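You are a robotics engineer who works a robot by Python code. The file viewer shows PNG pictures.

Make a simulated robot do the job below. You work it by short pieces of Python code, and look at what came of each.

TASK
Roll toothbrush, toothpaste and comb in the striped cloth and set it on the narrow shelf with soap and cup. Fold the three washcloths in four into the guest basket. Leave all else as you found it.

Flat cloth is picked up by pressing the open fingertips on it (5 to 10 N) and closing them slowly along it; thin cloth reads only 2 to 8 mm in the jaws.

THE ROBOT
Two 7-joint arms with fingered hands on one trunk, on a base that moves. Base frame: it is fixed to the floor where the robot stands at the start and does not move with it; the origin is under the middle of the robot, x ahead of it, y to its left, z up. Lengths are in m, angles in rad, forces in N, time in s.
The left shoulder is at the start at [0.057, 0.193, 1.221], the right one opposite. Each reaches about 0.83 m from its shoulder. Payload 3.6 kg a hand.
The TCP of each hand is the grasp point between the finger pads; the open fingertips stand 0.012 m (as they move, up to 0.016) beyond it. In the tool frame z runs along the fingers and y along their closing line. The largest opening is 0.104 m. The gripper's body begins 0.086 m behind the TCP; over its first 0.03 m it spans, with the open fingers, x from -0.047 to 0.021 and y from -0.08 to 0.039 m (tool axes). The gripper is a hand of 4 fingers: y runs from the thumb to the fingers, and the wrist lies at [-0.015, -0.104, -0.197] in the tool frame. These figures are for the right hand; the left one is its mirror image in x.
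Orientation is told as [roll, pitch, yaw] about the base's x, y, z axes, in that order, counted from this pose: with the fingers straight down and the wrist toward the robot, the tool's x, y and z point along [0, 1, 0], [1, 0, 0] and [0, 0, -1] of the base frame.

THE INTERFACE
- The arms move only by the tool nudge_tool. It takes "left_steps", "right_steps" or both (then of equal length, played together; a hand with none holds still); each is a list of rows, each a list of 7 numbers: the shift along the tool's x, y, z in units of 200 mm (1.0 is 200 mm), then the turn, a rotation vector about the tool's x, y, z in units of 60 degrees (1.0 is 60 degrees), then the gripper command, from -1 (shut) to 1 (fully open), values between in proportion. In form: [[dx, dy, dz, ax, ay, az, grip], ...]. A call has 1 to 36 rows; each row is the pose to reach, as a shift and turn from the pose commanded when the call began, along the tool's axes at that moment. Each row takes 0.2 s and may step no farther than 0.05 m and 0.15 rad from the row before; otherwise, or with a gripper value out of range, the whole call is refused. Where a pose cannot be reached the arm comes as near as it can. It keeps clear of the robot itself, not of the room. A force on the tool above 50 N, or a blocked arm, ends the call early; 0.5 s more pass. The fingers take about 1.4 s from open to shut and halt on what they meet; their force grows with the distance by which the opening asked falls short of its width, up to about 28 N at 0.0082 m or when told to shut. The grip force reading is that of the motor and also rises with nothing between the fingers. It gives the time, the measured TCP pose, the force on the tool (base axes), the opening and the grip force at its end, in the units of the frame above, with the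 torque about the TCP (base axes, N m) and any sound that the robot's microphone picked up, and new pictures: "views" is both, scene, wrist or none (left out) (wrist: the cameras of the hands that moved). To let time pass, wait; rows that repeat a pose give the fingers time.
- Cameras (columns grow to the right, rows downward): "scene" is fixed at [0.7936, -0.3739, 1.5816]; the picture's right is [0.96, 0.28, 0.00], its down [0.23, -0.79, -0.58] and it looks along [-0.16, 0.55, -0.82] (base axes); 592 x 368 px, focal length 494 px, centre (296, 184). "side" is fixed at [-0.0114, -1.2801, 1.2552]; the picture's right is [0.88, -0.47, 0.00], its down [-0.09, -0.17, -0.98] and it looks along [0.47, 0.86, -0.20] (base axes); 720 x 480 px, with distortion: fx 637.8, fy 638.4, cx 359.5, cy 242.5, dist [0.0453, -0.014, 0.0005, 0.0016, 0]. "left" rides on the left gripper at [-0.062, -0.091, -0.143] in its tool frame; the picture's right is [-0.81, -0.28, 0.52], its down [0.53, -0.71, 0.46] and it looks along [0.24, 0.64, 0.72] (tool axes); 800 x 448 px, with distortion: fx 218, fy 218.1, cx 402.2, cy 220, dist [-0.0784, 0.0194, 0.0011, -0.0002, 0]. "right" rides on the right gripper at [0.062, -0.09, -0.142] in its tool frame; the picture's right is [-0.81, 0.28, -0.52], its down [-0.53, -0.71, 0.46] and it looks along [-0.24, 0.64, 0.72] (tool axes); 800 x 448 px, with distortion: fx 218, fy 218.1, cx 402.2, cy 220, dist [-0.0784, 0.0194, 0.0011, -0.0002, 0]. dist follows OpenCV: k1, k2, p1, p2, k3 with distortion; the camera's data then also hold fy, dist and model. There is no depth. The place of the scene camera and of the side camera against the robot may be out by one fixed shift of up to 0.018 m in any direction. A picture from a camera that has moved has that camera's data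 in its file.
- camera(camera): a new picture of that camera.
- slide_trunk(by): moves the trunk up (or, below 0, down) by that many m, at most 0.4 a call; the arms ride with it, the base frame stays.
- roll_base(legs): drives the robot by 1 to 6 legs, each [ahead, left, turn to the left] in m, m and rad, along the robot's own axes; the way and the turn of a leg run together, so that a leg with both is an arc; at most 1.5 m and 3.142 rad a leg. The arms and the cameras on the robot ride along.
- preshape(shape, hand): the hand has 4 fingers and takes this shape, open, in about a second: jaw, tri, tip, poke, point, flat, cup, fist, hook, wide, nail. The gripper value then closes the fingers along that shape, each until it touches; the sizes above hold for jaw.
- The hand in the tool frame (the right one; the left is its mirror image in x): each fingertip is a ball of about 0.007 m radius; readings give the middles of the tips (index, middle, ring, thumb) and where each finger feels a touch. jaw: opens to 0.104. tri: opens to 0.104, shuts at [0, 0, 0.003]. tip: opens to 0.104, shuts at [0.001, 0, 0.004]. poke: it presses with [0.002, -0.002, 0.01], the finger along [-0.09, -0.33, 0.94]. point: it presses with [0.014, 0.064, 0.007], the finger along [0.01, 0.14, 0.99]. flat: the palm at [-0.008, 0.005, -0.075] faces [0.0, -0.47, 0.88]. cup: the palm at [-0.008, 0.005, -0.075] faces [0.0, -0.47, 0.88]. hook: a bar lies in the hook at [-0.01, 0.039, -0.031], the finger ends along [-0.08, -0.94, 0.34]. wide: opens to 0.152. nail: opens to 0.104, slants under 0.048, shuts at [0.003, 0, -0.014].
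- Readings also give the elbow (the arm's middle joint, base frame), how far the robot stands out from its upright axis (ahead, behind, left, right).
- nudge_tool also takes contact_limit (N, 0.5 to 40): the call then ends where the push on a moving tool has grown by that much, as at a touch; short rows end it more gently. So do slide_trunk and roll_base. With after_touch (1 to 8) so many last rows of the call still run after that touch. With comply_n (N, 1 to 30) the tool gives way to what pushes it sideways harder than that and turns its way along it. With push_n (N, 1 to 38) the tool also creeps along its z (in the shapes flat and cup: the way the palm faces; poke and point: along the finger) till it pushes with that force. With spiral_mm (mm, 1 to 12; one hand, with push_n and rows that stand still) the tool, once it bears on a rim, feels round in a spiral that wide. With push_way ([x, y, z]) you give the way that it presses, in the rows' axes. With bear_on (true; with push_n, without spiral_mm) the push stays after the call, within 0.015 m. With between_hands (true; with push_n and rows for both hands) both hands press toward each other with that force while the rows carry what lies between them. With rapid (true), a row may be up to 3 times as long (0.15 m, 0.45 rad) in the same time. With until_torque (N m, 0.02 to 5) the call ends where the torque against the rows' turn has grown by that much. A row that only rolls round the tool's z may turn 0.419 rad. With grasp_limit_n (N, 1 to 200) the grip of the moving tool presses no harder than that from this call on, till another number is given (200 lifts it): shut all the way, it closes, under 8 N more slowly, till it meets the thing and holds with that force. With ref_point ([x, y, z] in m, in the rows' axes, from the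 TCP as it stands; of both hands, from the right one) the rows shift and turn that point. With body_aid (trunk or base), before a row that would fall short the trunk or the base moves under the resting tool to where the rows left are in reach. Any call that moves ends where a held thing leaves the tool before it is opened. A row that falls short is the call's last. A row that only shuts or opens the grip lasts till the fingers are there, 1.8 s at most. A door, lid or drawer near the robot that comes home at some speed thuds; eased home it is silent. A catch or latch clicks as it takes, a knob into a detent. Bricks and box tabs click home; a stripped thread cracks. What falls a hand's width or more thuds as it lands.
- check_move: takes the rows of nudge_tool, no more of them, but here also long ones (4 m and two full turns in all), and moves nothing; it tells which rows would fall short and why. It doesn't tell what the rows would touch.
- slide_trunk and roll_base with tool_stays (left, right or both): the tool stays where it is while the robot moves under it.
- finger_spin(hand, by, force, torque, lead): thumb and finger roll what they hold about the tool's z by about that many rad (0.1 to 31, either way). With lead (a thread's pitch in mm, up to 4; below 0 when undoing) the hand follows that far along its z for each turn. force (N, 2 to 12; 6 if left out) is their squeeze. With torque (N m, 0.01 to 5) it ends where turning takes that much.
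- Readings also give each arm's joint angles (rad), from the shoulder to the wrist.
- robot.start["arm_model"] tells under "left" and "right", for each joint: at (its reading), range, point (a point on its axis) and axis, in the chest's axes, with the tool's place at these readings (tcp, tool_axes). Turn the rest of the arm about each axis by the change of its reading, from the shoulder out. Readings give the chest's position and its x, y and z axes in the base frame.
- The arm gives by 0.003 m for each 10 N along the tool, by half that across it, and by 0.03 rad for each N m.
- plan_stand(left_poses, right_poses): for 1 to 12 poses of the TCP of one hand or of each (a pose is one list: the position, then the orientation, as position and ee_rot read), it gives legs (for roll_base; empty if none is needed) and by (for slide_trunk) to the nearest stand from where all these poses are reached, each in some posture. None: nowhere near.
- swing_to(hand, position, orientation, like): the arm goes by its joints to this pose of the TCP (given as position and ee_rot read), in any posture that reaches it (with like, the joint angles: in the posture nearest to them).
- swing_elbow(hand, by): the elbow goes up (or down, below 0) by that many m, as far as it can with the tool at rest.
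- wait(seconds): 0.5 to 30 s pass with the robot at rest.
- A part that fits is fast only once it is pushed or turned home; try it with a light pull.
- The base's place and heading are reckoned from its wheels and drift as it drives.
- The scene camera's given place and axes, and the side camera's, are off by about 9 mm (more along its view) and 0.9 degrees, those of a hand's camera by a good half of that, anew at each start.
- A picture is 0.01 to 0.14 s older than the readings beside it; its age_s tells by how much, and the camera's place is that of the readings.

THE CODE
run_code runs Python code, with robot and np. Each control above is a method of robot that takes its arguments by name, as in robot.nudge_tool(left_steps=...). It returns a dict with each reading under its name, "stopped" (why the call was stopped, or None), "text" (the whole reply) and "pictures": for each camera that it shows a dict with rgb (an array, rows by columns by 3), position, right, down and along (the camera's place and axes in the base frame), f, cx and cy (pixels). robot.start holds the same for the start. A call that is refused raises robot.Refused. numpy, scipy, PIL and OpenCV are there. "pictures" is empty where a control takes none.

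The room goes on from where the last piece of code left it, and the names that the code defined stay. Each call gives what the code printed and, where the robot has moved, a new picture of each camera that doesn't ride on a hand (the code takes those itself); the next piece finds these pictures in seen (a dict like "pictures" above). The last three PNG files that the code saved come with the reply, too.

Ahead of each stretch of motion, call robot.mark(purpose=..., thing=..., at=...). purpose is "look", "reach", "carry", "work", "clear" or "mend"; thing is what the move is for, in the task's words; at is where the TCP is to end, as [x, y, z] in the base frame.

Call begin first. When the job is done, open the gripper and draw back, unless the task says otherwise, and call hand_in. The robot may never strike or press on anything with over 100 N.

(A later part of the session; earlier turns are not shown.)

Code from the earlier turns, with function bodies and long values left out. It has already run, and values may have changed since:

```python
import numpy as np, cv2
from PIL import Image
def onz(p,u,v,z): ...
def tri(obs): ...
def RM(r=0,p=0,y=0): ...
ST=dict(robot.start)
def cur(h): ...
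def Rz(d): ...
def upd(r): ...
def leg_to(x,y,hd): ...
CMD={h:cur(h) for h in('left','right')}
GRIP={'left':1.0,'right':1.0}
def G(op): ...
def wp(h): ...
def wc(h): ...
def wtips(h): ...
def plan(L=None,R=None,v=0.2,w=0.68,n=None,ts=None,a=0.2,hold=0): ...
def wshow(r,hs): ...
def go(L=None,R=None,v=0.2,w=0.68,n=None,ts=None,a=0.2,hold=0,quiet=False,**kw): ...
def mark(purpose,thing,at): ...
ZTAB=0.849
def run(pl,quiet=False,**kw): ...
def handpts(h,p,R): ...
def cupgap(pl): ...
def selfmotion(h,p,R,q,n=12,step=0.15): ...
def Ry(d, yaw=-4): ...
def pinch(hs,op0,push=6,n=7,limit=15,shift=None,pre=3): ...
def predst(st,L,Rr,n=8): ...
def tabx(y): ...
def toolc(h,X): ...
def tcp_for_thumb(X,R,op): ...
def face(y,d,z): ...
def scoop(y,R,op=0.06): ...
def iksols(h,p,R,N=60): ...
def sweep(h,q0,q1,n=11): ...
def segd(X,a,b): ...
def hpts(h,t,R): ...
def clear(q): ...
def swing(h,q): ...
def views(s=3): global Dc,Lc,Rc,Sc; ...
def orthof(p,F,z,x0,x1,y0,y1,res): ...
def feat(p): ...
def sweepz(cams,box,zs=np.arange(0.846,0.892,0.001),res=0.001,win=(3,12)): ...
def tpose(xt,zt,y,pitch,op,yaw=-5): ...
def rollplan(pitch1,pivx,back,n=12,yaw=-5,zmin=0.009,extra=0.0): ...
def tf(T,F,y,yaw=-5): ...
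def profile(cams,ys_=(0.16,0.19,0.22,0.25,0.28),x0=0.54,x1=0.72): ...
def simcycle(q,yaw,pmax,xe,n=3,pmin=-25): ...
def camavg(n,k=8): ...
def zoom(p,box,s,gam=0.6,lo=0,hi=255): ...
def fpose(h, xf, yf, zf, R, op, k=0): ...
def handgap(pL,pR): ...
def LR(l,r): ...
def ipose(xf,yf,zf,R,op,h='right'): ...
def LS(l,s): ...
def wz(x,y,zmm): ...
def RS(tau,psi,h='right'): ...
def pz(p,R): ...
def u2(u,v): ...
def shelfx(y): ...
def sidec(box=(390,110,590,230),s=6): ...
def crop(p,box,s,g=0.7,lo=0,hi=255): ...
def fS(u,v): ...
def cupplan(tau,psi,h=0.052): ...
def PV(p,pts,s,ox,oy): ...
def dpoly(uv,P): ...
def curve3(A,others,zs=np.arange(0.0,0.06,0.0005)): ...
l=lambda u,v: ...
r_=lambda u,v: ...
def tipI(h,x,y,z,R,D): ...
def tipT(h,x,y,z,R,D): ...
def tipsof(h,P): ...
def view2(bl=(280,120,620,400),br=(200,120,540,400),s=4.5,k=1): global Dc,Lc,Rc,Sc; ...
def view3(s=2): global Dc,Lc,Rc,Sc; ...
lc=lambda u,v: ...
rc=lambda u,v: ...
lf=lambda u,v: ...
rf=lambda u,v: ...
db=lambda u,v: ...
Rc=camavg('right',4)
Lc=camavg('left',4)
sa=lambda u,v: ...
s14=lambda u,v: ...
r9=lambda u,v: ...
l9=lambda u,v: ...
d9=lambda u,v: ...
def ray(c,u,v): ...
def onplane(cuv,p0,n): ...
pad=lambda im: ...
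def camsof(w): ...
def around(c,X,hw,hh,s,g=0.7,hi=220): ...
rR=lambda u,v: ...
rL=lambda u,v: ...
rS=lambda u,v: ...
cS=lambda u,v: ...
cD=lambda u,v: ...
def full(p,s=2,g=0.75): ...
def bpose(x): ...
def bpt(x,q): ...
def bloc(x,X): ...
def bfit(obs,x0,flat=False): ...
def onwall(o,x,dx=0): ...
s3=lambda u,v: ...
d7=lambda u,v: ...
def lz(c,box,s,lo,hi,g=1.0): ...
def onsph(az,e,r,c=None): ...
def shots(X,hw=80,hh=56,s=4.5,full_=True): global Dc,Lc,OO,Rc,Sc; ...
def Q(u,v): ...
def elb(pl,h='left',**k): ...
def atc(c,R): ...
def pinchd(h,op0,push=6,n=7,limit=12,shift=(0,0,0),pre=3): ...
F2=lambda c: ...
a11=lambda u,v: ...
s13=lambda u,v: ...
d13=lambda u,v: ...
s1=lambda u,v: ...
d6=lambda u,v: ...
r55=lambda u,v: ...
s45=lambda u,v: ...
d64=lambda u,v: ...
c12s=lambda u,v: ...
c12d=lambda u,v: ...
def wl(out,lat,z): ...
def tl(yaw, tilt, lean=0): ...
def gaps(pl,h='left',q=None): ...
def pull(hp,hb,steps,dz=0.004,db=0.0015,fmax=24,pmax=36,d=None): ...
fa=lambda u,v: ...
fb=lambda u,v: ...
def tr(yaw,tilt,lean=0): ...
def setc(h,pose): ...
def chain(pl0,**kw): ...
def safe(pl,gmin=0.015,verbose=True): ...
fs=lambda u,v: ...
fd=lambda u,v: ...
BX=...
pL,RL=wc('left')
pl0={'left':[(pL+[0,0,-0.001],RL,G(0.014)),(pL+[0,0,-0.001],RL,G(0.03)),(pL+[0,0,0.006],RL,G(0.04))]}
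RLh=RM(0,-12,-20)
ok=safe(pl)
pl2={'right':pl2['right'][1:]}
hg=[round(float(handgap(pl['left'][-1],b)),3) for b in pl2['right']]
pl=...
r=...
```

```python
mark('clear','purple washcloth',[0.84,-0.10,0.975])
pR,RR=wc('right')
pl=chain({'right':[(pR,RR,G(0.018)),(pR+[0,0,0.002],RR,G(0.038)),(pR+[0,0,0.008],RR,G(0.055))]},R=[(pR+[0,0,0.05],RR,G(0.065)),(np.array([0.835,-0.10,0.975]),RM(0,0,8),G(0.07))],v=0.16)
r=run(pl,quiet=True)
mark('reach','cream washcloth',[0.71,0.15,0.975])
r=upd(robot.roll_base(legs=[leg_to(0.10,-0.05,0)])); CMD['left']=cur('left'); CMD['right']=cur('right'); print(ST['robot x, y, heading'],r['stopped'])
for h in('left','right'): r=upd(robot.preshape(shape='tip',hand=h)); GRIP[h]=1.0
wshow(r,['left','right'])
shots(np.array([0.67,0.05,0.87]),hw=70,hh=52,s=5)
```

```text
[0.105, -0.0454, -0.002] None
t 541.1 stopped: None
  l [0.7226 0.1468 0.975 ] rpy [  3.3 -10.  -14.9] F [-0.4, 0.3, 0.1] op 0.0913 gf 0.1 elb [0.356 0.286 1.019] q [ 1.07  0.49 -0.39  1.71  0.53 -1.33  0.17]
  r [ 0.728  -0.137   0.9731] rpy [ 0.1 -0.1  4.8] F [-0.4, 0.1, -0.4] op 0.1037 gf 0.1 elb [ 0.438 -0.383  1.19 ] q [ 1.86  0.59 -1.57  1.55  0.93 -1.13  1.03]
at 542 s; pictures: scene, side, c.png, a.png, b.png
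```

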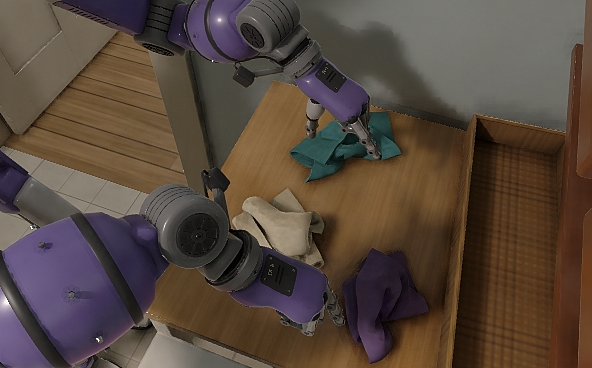

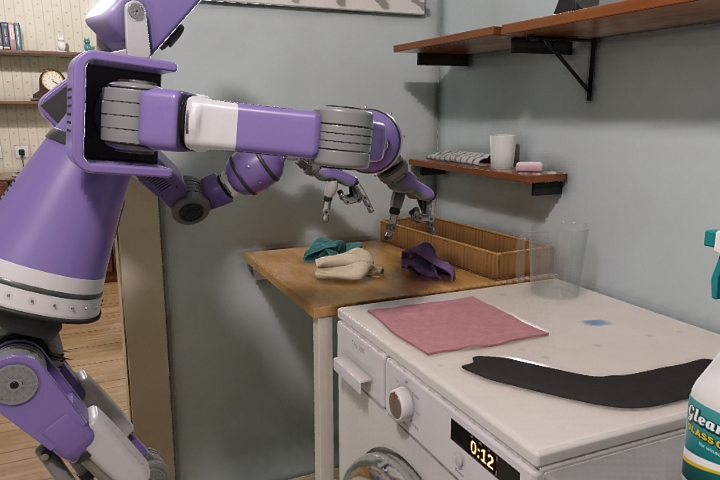

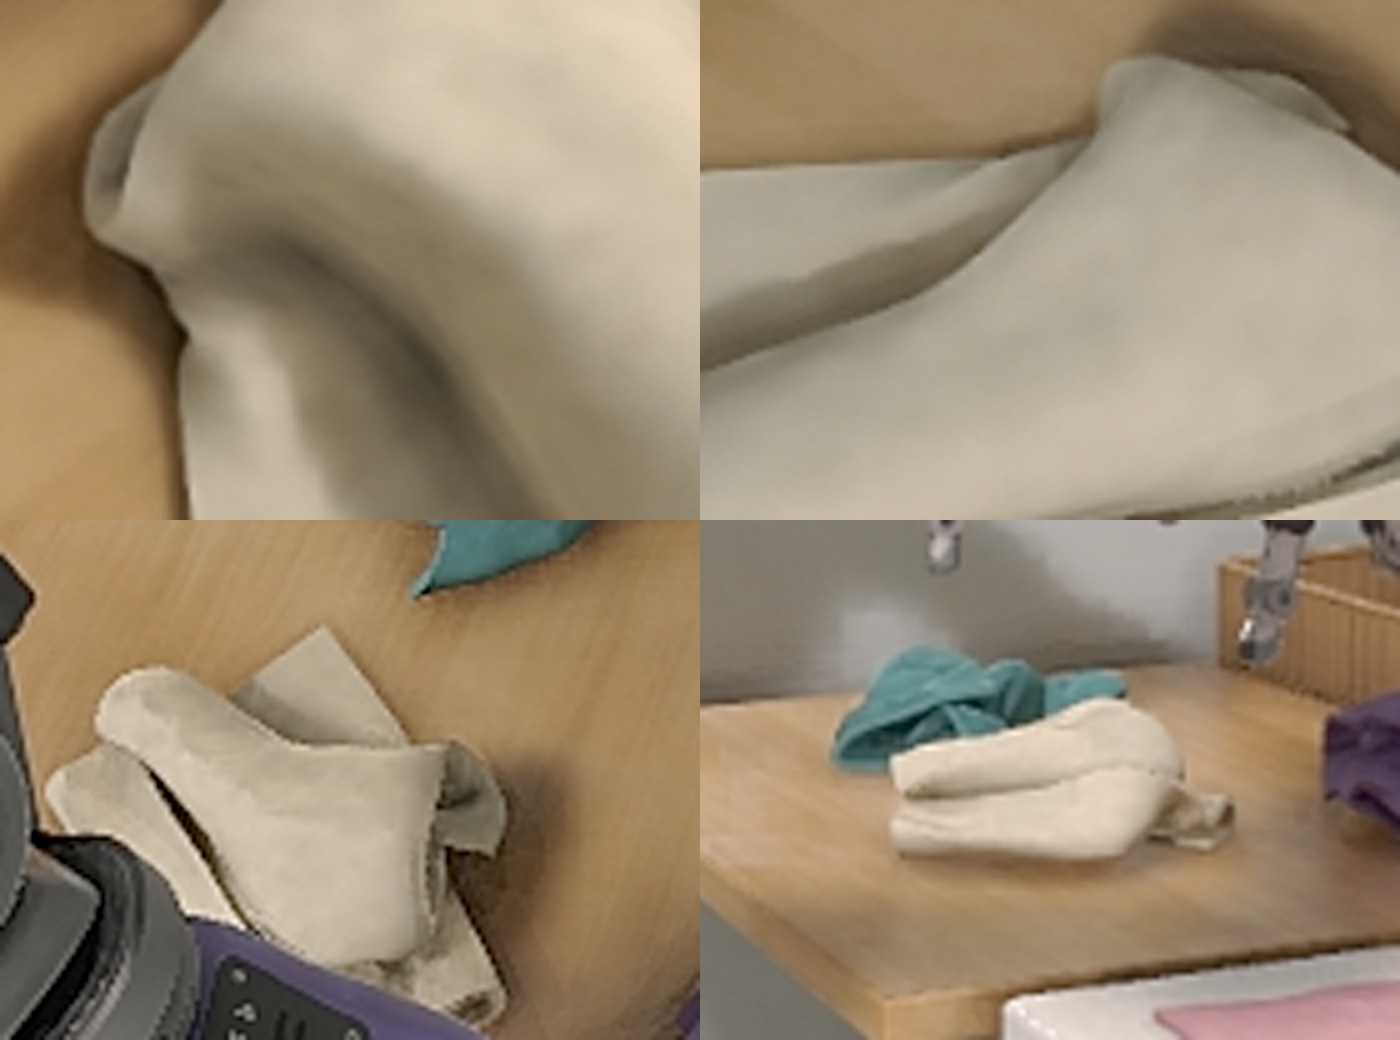

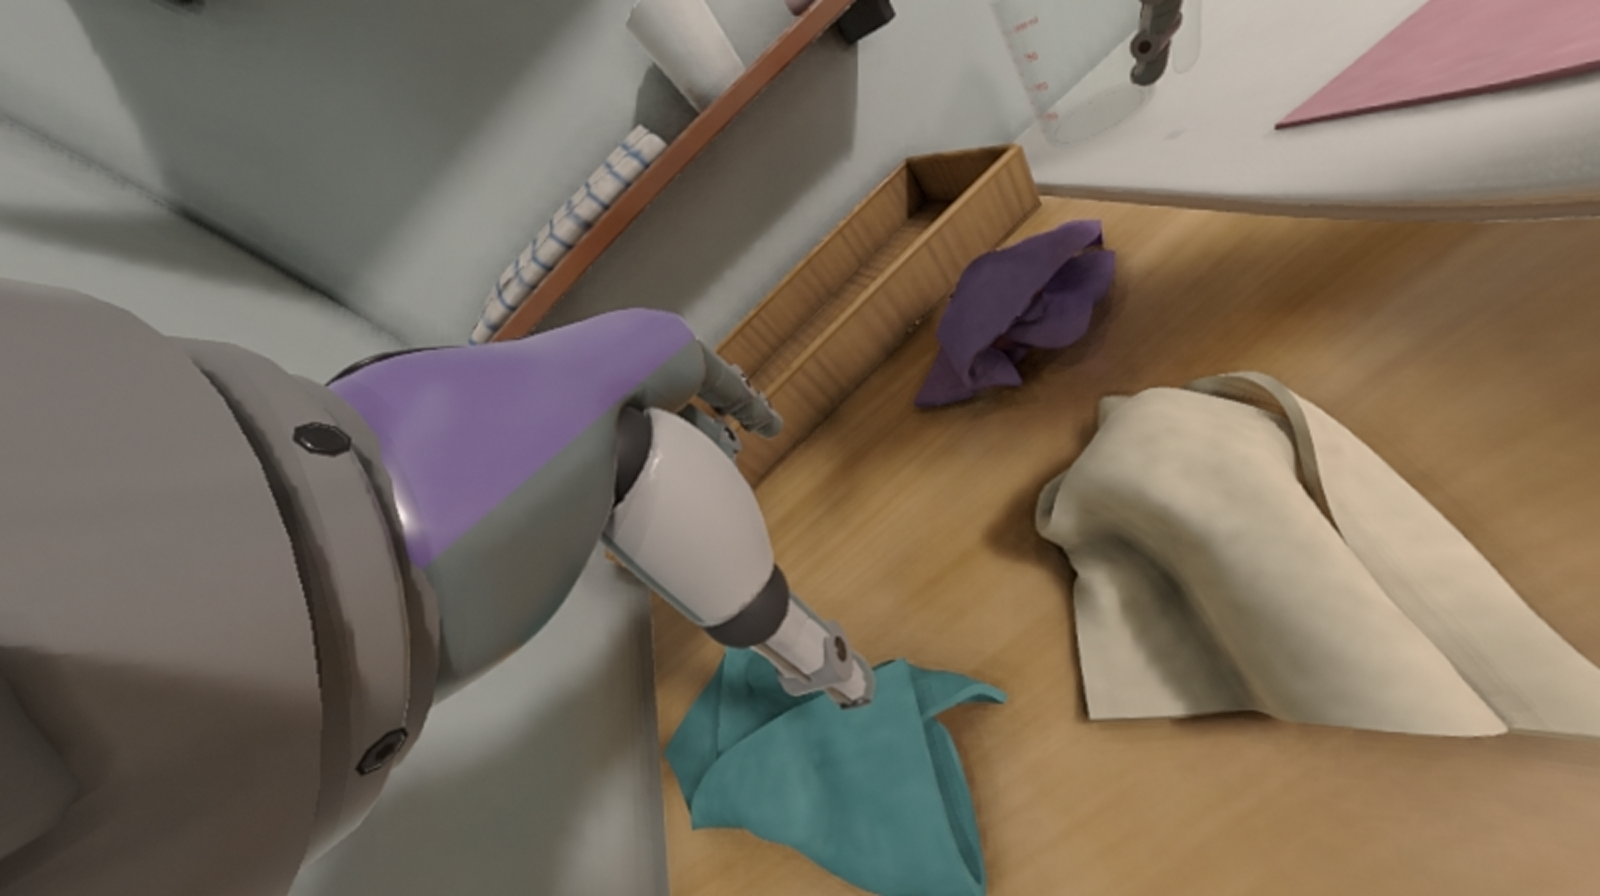

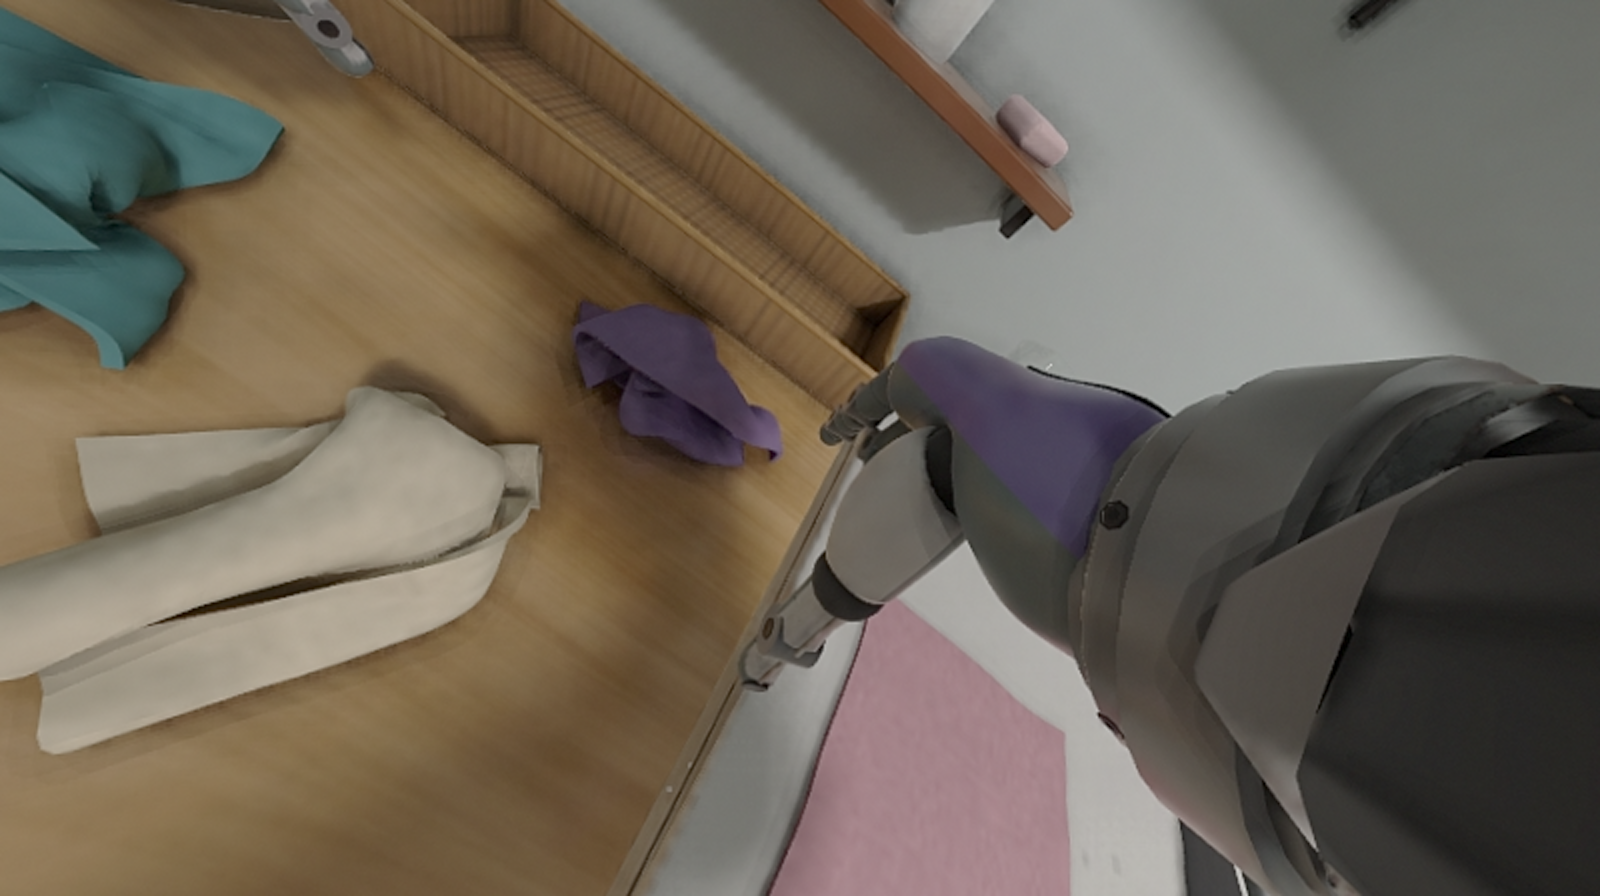

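```python
Sc=camavg('scene',8)
Image.fromarray(lz(Sc,(225,175,335,280),11,20,235,1.0)).save('a.png')
fL=F2(Lc); fR=F2(Rc)
print('a',tri([fL(1088,718),fR(77,438),Q(325,627)]))
print('basket BR',tri([fL(907,157),fR(908,293)]),bpt(BX,'BRt'))
print('teal near corner',tri([fL(1005,698),fR(112,368),Q(415,597)]))
print('c loop',tri([fR(541,445),Q(505,995),Q(1230,800)]))
print('d?',onz(*Q(495,855),0.87),onz(*Q(445,742),0.895))
Image.fromarray(np.vstack([lz(Rc,(140,170,290,280),8,20,200,1.0)])).save('b.png')
```

```text
a (array([0.64034404, 0.11890884, 0.85600661]), [1.0, 1.2, 1.8])
basket BR (array([ 1.08576385, -0.16201341,  0.92053086]), [0.6, 0.6]) [ 1.10574094 -0.17081027  0.912     ]
teal near corner (array([0.66631856, 0.14133888, 0.85597954]), [0.7, 0.5, 1.1])
c loop (array([ 0.73717311, -0.0068937 ,  0.86668792]), [1.9, 1.1, 2.7])
d? [0.72194535 0.03838519 0.87      ] [0.6979865  0.06040308 0.895     ]
at 545 s; pictures: a.png, b.png
```

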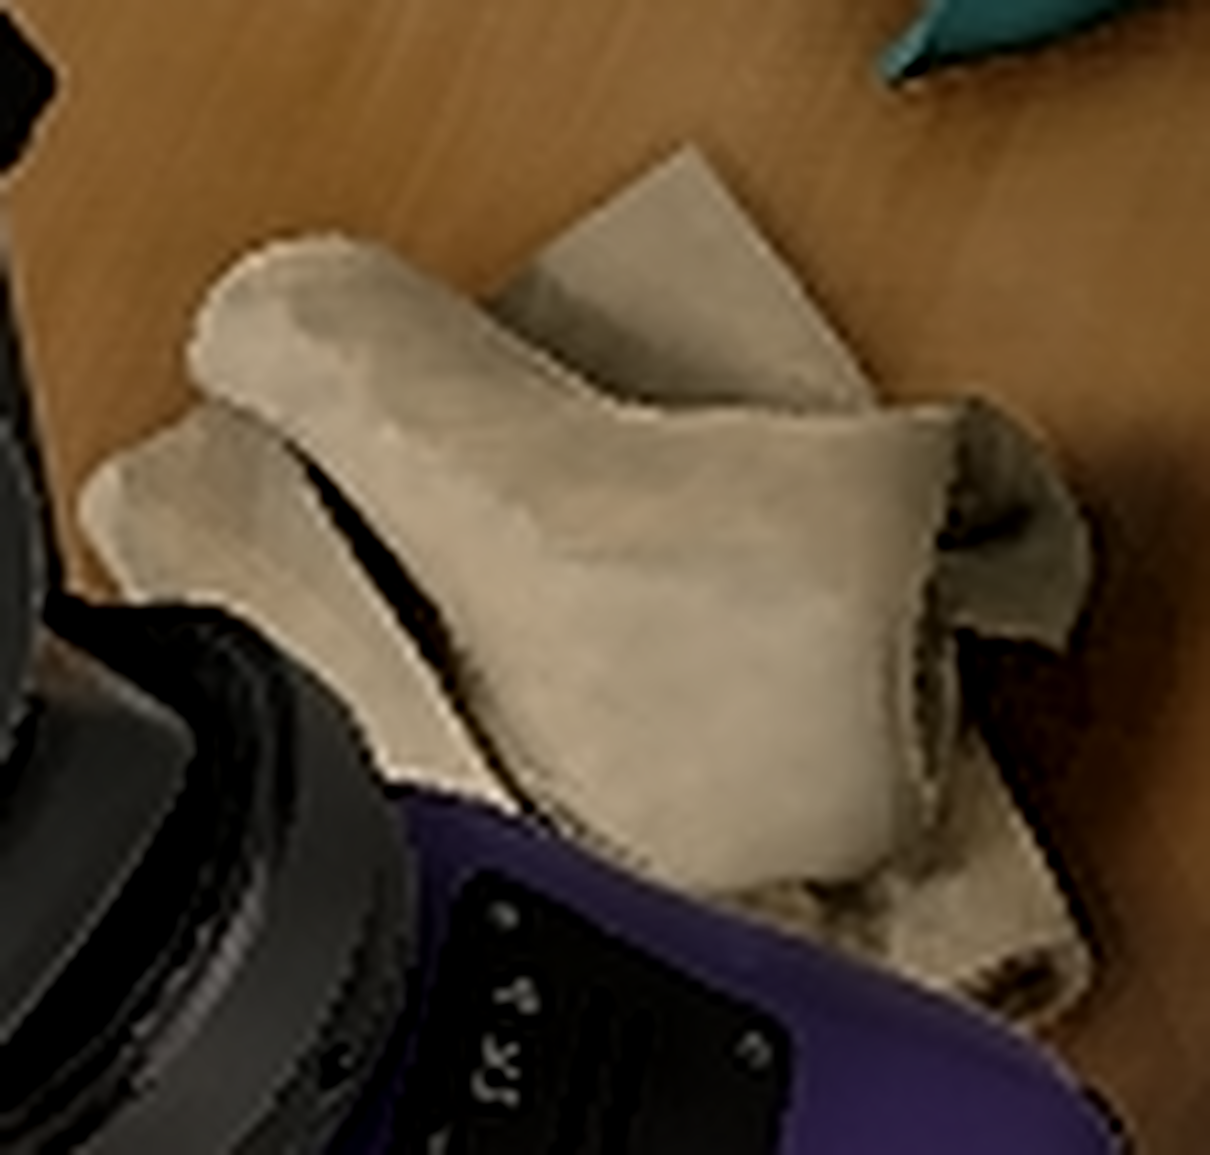

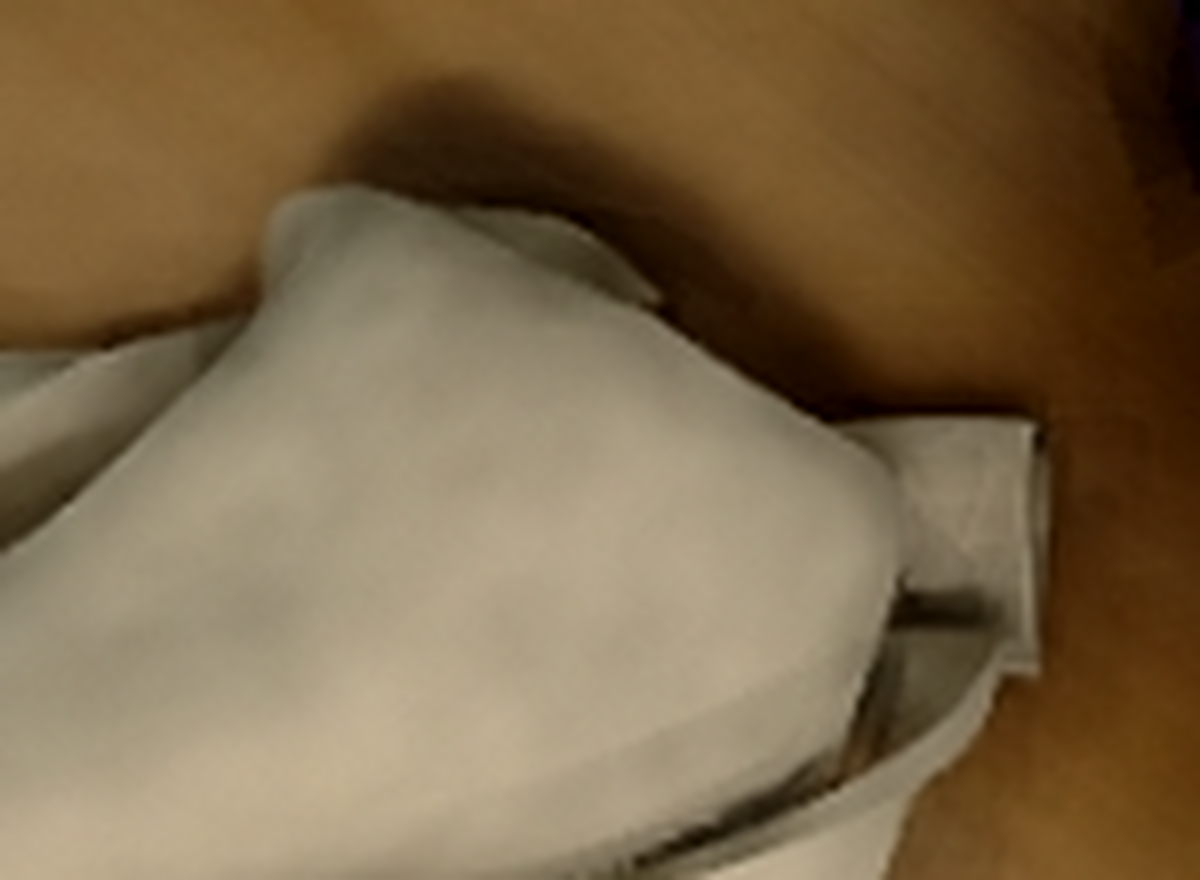

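```python
Ca=np.array([0.6403,0.1189,ZTAB])
e1=onz(*fL(1245,712),0.855); e2=onz(*fL(1077,590),0.855); print(e1,e2, np.degrees(np.arctan2(*(e1-Ca)[[1,0]])),np.degrees(np.arctan2(*(e2-Ca)[[1,0]])))
def corner_pose(h,C,ang,yaw,pitch=-3,lean=0,t_in=0.006,D=0.052,z=0.0115):
    d=np.array([np.cos(np.radians(ang)),np.sin(np.radians(ang)),0]); R=Rz(yaw)@RM(lean,pitch,0)
    mid=C+d*(t_in+D/2); mid[2]=ZTAB+z
    return atc(mid,R),R,G(D-0.0145)
for yaw,lean in[(-72,0),(-72,-10),(-65,0)]:
    pa,Ra,ga=corner_pose('left',Ca,-85,yaw,-2,lean)
    pl=plan(L=[(pa+[0,0,0.05],Ra,ga),(pa+[0,0,0.006],Ra,ga),(pa+[0,0,0.1],Rz(-50)@RM(0,-20,0),-1),(np.array([0.63,0.09,1.13]),RM(-10,-50,-20),-1)],v=0.2); print(yaw,lean); safe(pl); gaps(pl)
```

```text
[0.61272106 0.07606454 0.855     ] [0.68056414 0.08213989 0.855     ] -122.7748290260013 -42.39526519424538
-72 0
rows 32 handgap mm [138 141 146 154 162 159 151 144 139 137 137 139 143 153 166 168 167 161
 154 148 139 130 123 119 118 120 119 121 124 126 129 129]
  left err 0.0002 q4 1.44..2.32 q6 -1.45..-0.97 elbow end [0.267 0.277 0.956] zmin 0.956 wall gap elbow 0.015 wrist 0.095
  safe: True
  elb [39 36 33 29 25 23 22 23 25 28 30 32 34 36 39 40 37 31 24 19 16 15 15 17
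 20 26 33 41 47 52 56 57]
  wr  [129 127 123 119 114 111 109 109 110 112 115 116 117 117 117 117 114 108
 103  99  96  95  95  96  99 102 106 109 112 115 117 117]
  qmin [ 0.68  0.41 -0.52  1.44  0.54 -1.45 -0.86] qmax [ 1.13  0.58  0.01  2.32  1.25 -0.97  0.16] err 0.0002
-72 -10
rows 34 handgap mm [138 141 147 154 163 167 160 154 149 146 144 144 147 151 162 168 170 168
 167 160 153 145 135 127 121 117 117 119 119 121 124 127 129 129]
  left err 0.0002 q4 1.23..2.32 q6 -1.57..-0.99 elbow end [0.268 0.269 0.953] zmin 0.953 wall gap elbow 0.020 wrist 0.094
  safe: True
  elb [39 37 34 31 28 27 28 30 34 39 43 47 49 51 54 57 57 52 44 35 28 23 20 20
 21 24 29 35 43 50 56 61 64 65]
  wr  [129 126 121 115 108 103  98  96  97  98 100 102 104 104 104 104 104 102
  99  96  94  94  96  97  98 100 103 106 108 111 114 116 117 117]
  qmin [ 0.68  0.39 -0.5   1.23  0.54 -1.57 -0.89] qmax [ 1.2   0.56  0.02  2.32  1.32 -0.99  0.16] err 0.0002
-65 0
rows 29 handgap mm [138 141 146 154 162 154 146 140 138 138 141 147 161 170 169 162 153 147
 134 125 119 117 118 118 120 123 126 128 129]
  left err 0.0002 q4 1.51..2.32 q6 -1.42..-0.98 elbow end [0.267 0.276 0.956] zmin 0.956 wall gap elbow 0.015 wrist 0.094
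  safe: True
  elb [39 36 33 29 25 23 23 25 27 29 30 32 35 38 36 30 23 18 15 15 15 18 23 30
 38 46 52 56 58]
  wr  [129 127 124 120 117 115 114 116 118 120 121 121 121 121 119 113 106  99
  96  94  94  95  98 102 107 111 114 116 117]
  qmin [ 0.68  0.41 -0.51  1.51  0.54 -1.42 -0.72] qmax [ 1.1   0.58  0.01  2.32  1.18 -0.98  0.16] err 0.0002
at 545 s; pictures: none, as the robot has not moved
```

```python
pa,Ra,ga=corner_pose('left',Ca,-81,-76,-2,-5,t_in=0.005,D=0.050)
mark('reach','cream washcloth',list(pa))
pl=plan(L=[(pa+[0.005,0.004,0.055],Ra,ga),(pa+[0,0,0.008],Ra,ga)],v=0.18)
if safe(pl):
    r=run(pl); print(np.round(wtips('left'),4))
    shots(Ca+[0,-0.02,0.01],hw=70,hh=52,s=5)
```

```text
rows 20 handgap mm [138 144 152 163 172 167 162 157 153 150 148 147 147 148 150 156 162 168
 169 170]
  left err 0.0002 q4 1.28..1.72 q6 -1.55..-1.33 elbow end [0.371 0.275 1.026] zmin 1.019 wall gap elbow 0.024 wrist 0.091
  safe: True
t 549.7 stopped: None
  l [0.6448 0.0888 0.8709] rpy [ -4.9  -2.1 -75.7] F [-0.4, -0.6, 0.1] op 0.0334 gf 0.1 elb [0.368 0.273 1.025] q [ 1.13  0.45 -0.51  1.28  1.28 -1.47 -0.96]
  | left joints allow a turn about the tool's z of: [0.873, -3.142]
[[0.65   0.0655 0.8684]
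 [0.6556 0.0969 0.9175]
 [0.6712 0.105  0.9228]
 [0.6385 0.1138 0.8675]]
at 550 s; pictures: scene, side, c.png, a.png, b.png
```

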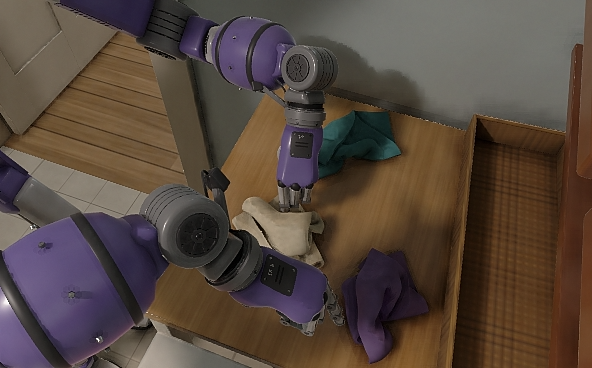

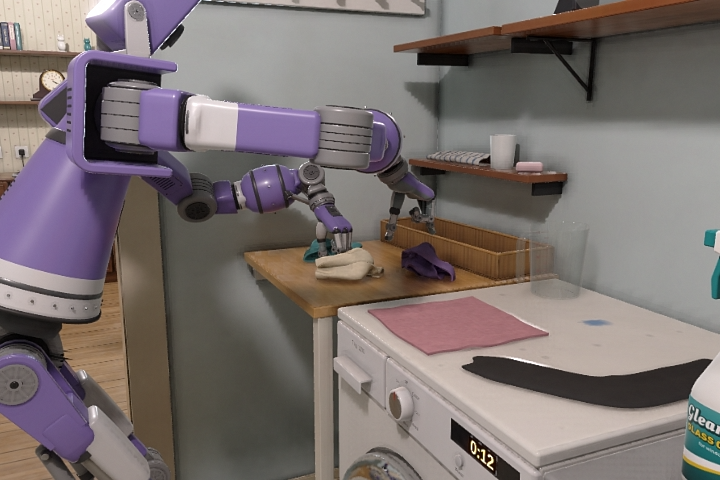

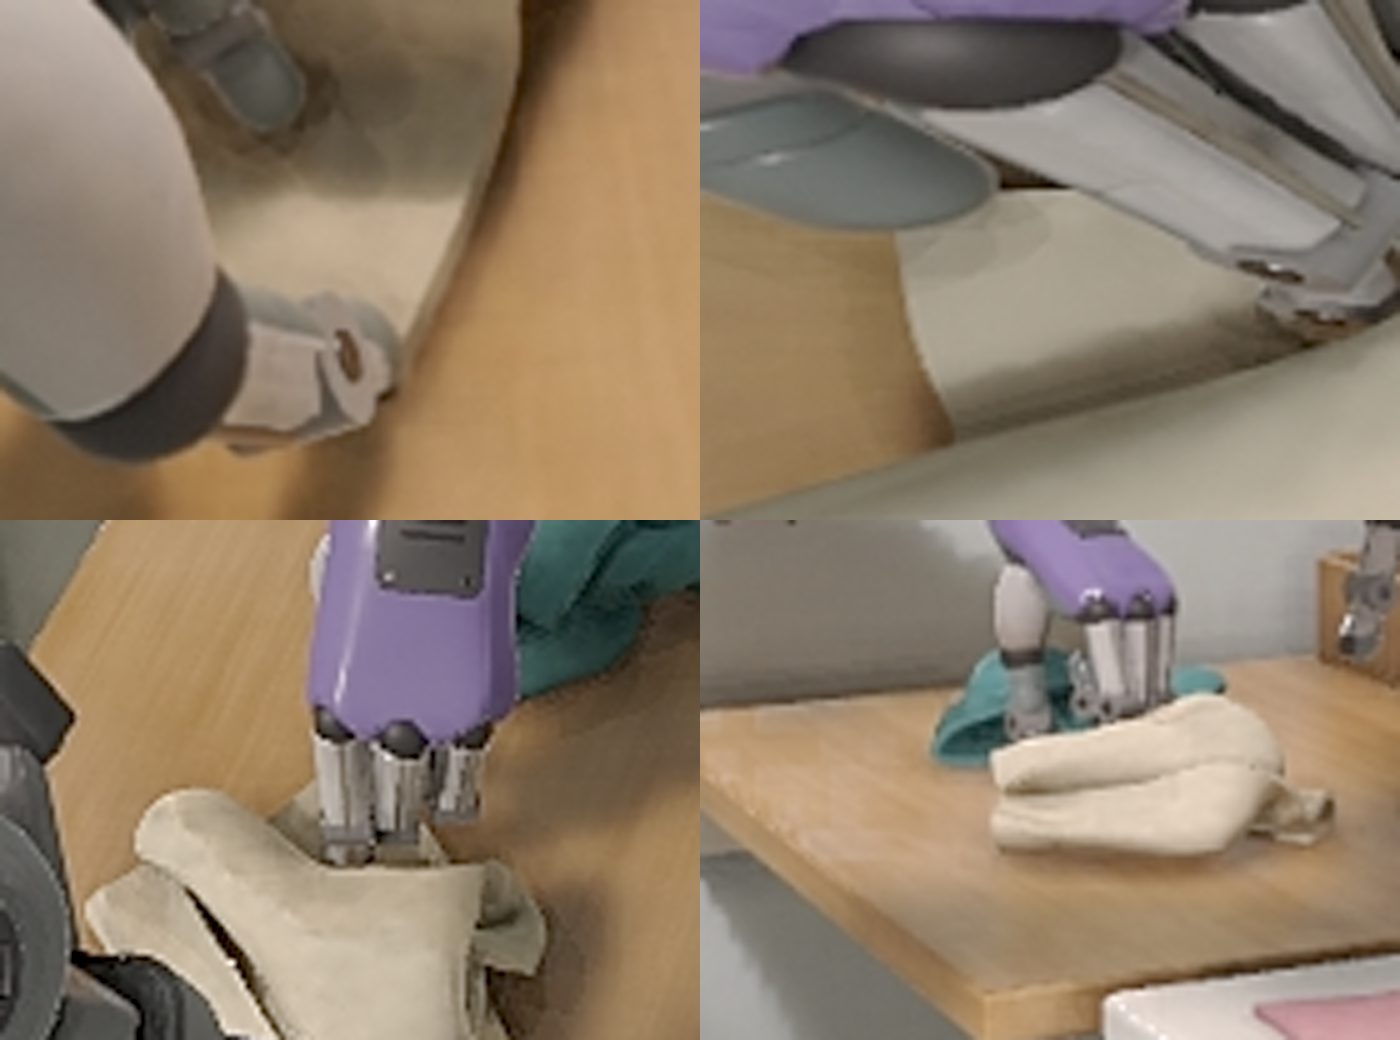

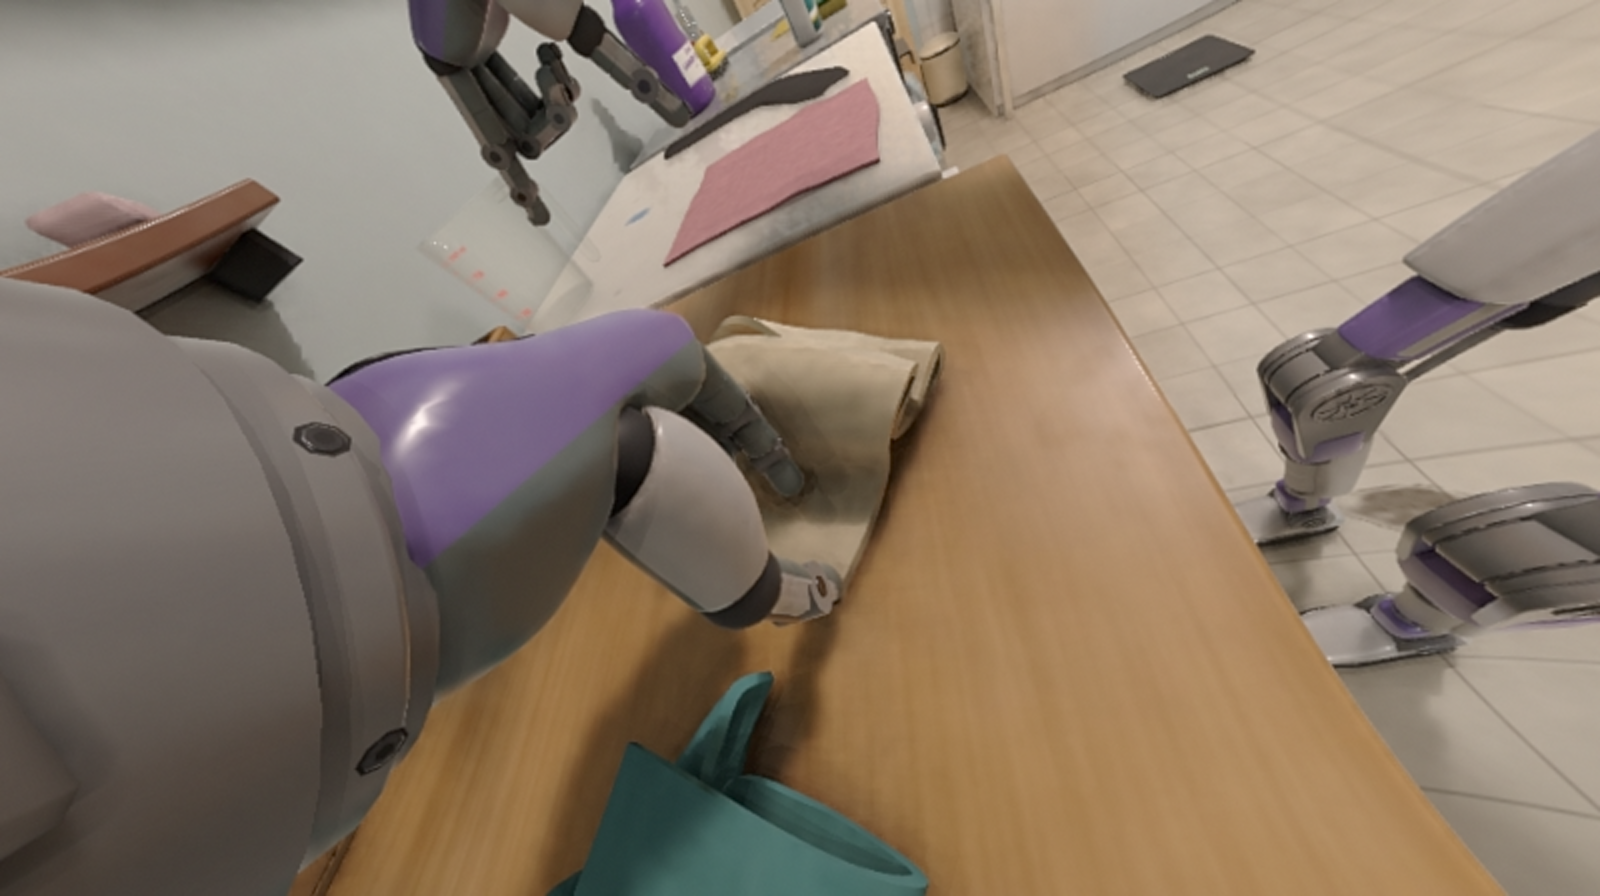

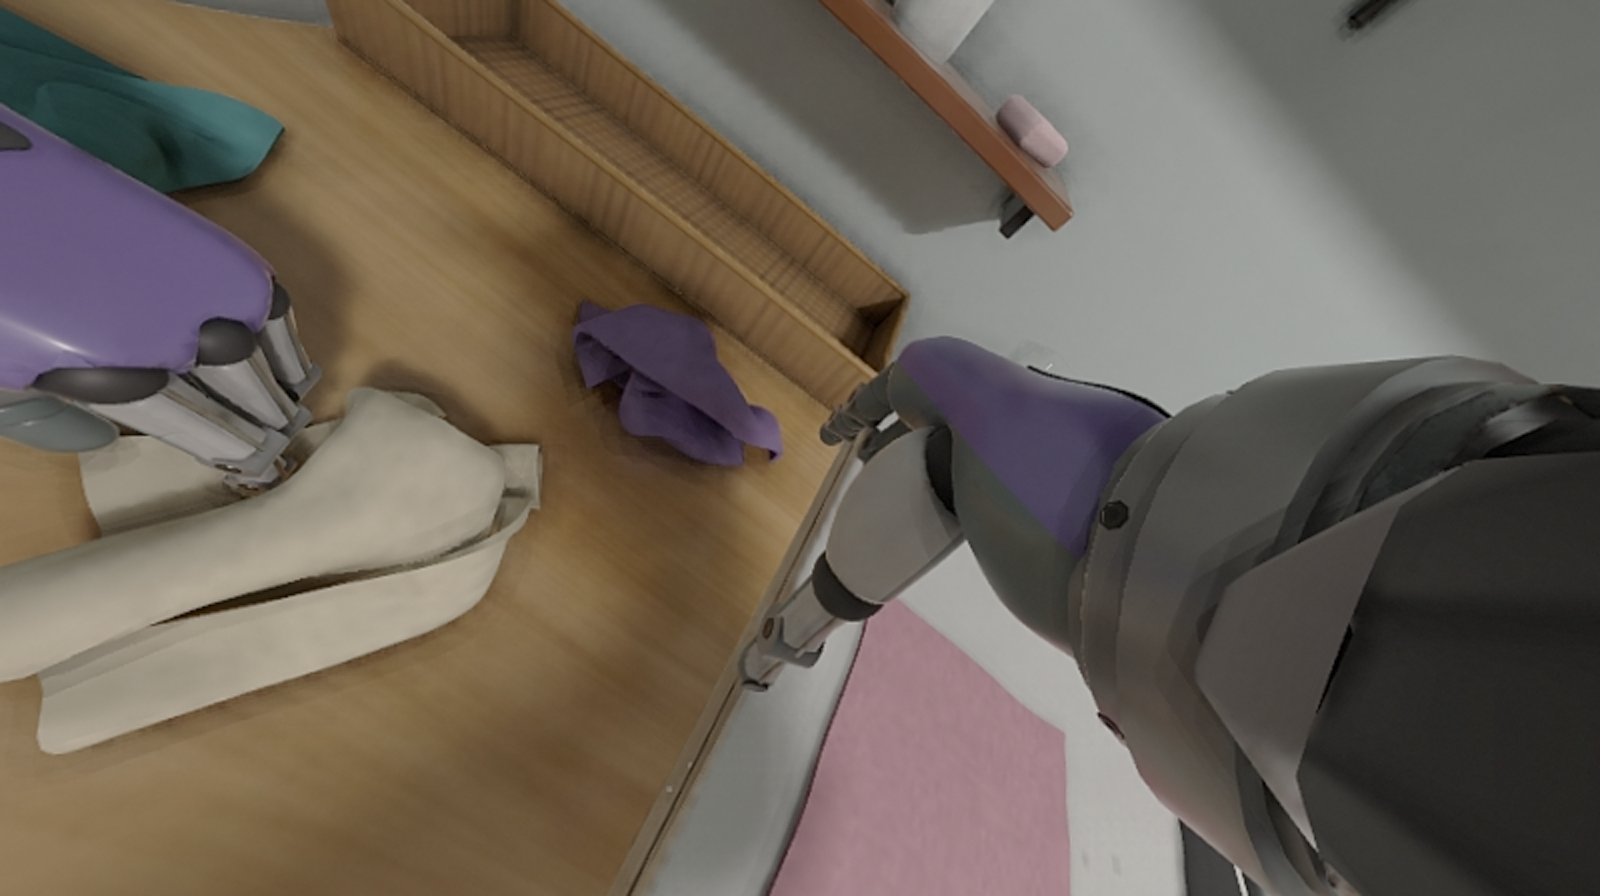

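```python
p,R=wc('left')
r=go(L=[(p+[0,0,-0.005],R,ga)],n=2,quiet=True)
r=pinchd('left',0.0355,push=6,n=7,limit=15,shift=(0.001,-0.004,0),pre=3)
CMD['left']=cur('left'); p,R=wc('left'); print(np.round(wtips('left'),4))
mark('work','cream washcloth',[0.64,0.10,1.12])
r=go(L=[(p+[0,0.003,0.05],Rz(-72)@RM(-5,-8,0),-1)],v=0.1)
shots(wp('left')[0]+[0,0,-0.015],hw=70,hh=52,s=5)
```

```text
t 554.1 stopped: None
  l [0.6456 0.0862 0.8619] rpy [ -4.9  -2.1 -75.7] F [-1.0, 0.9, 6.5] op 0.01 gf 15.0 elb [0.372 0.271 1.021] q [ 1.12  0.44 -0.52  1.26  1.27 -1.45 -0.97]
  | left_mean force: [-0.36, 1.79, 6.01]
  | right_mean force: [-0.07, -0.15, 0.4]
  | left joints allow a turn about the tool's z of: [0.873, -3.665]
[[0.6462 0.079  0.8594]
 [0.6568 0.0944 0.9184]
 [0.6736 0.1006 0.9241]
 [0.6425 0.0945 0.8592]]
t 555.4 stopped: None
  l [0.6477 0.088  0.9098] rpy [ -5.1  -8.1 -72. ] F [0.5, 0.2, 0.6] op 0.0099 gf 15.3 elb [0.364 0.283 1.026] q [ 1.1   0.48 -0.43  1.38  1.34 -1.46 -0.88]
  | left joints allow a turn about the tool's z of: [1.222, -2.793]
at 555 s; pictures: scene, side, c.png, a.png, b.png
```

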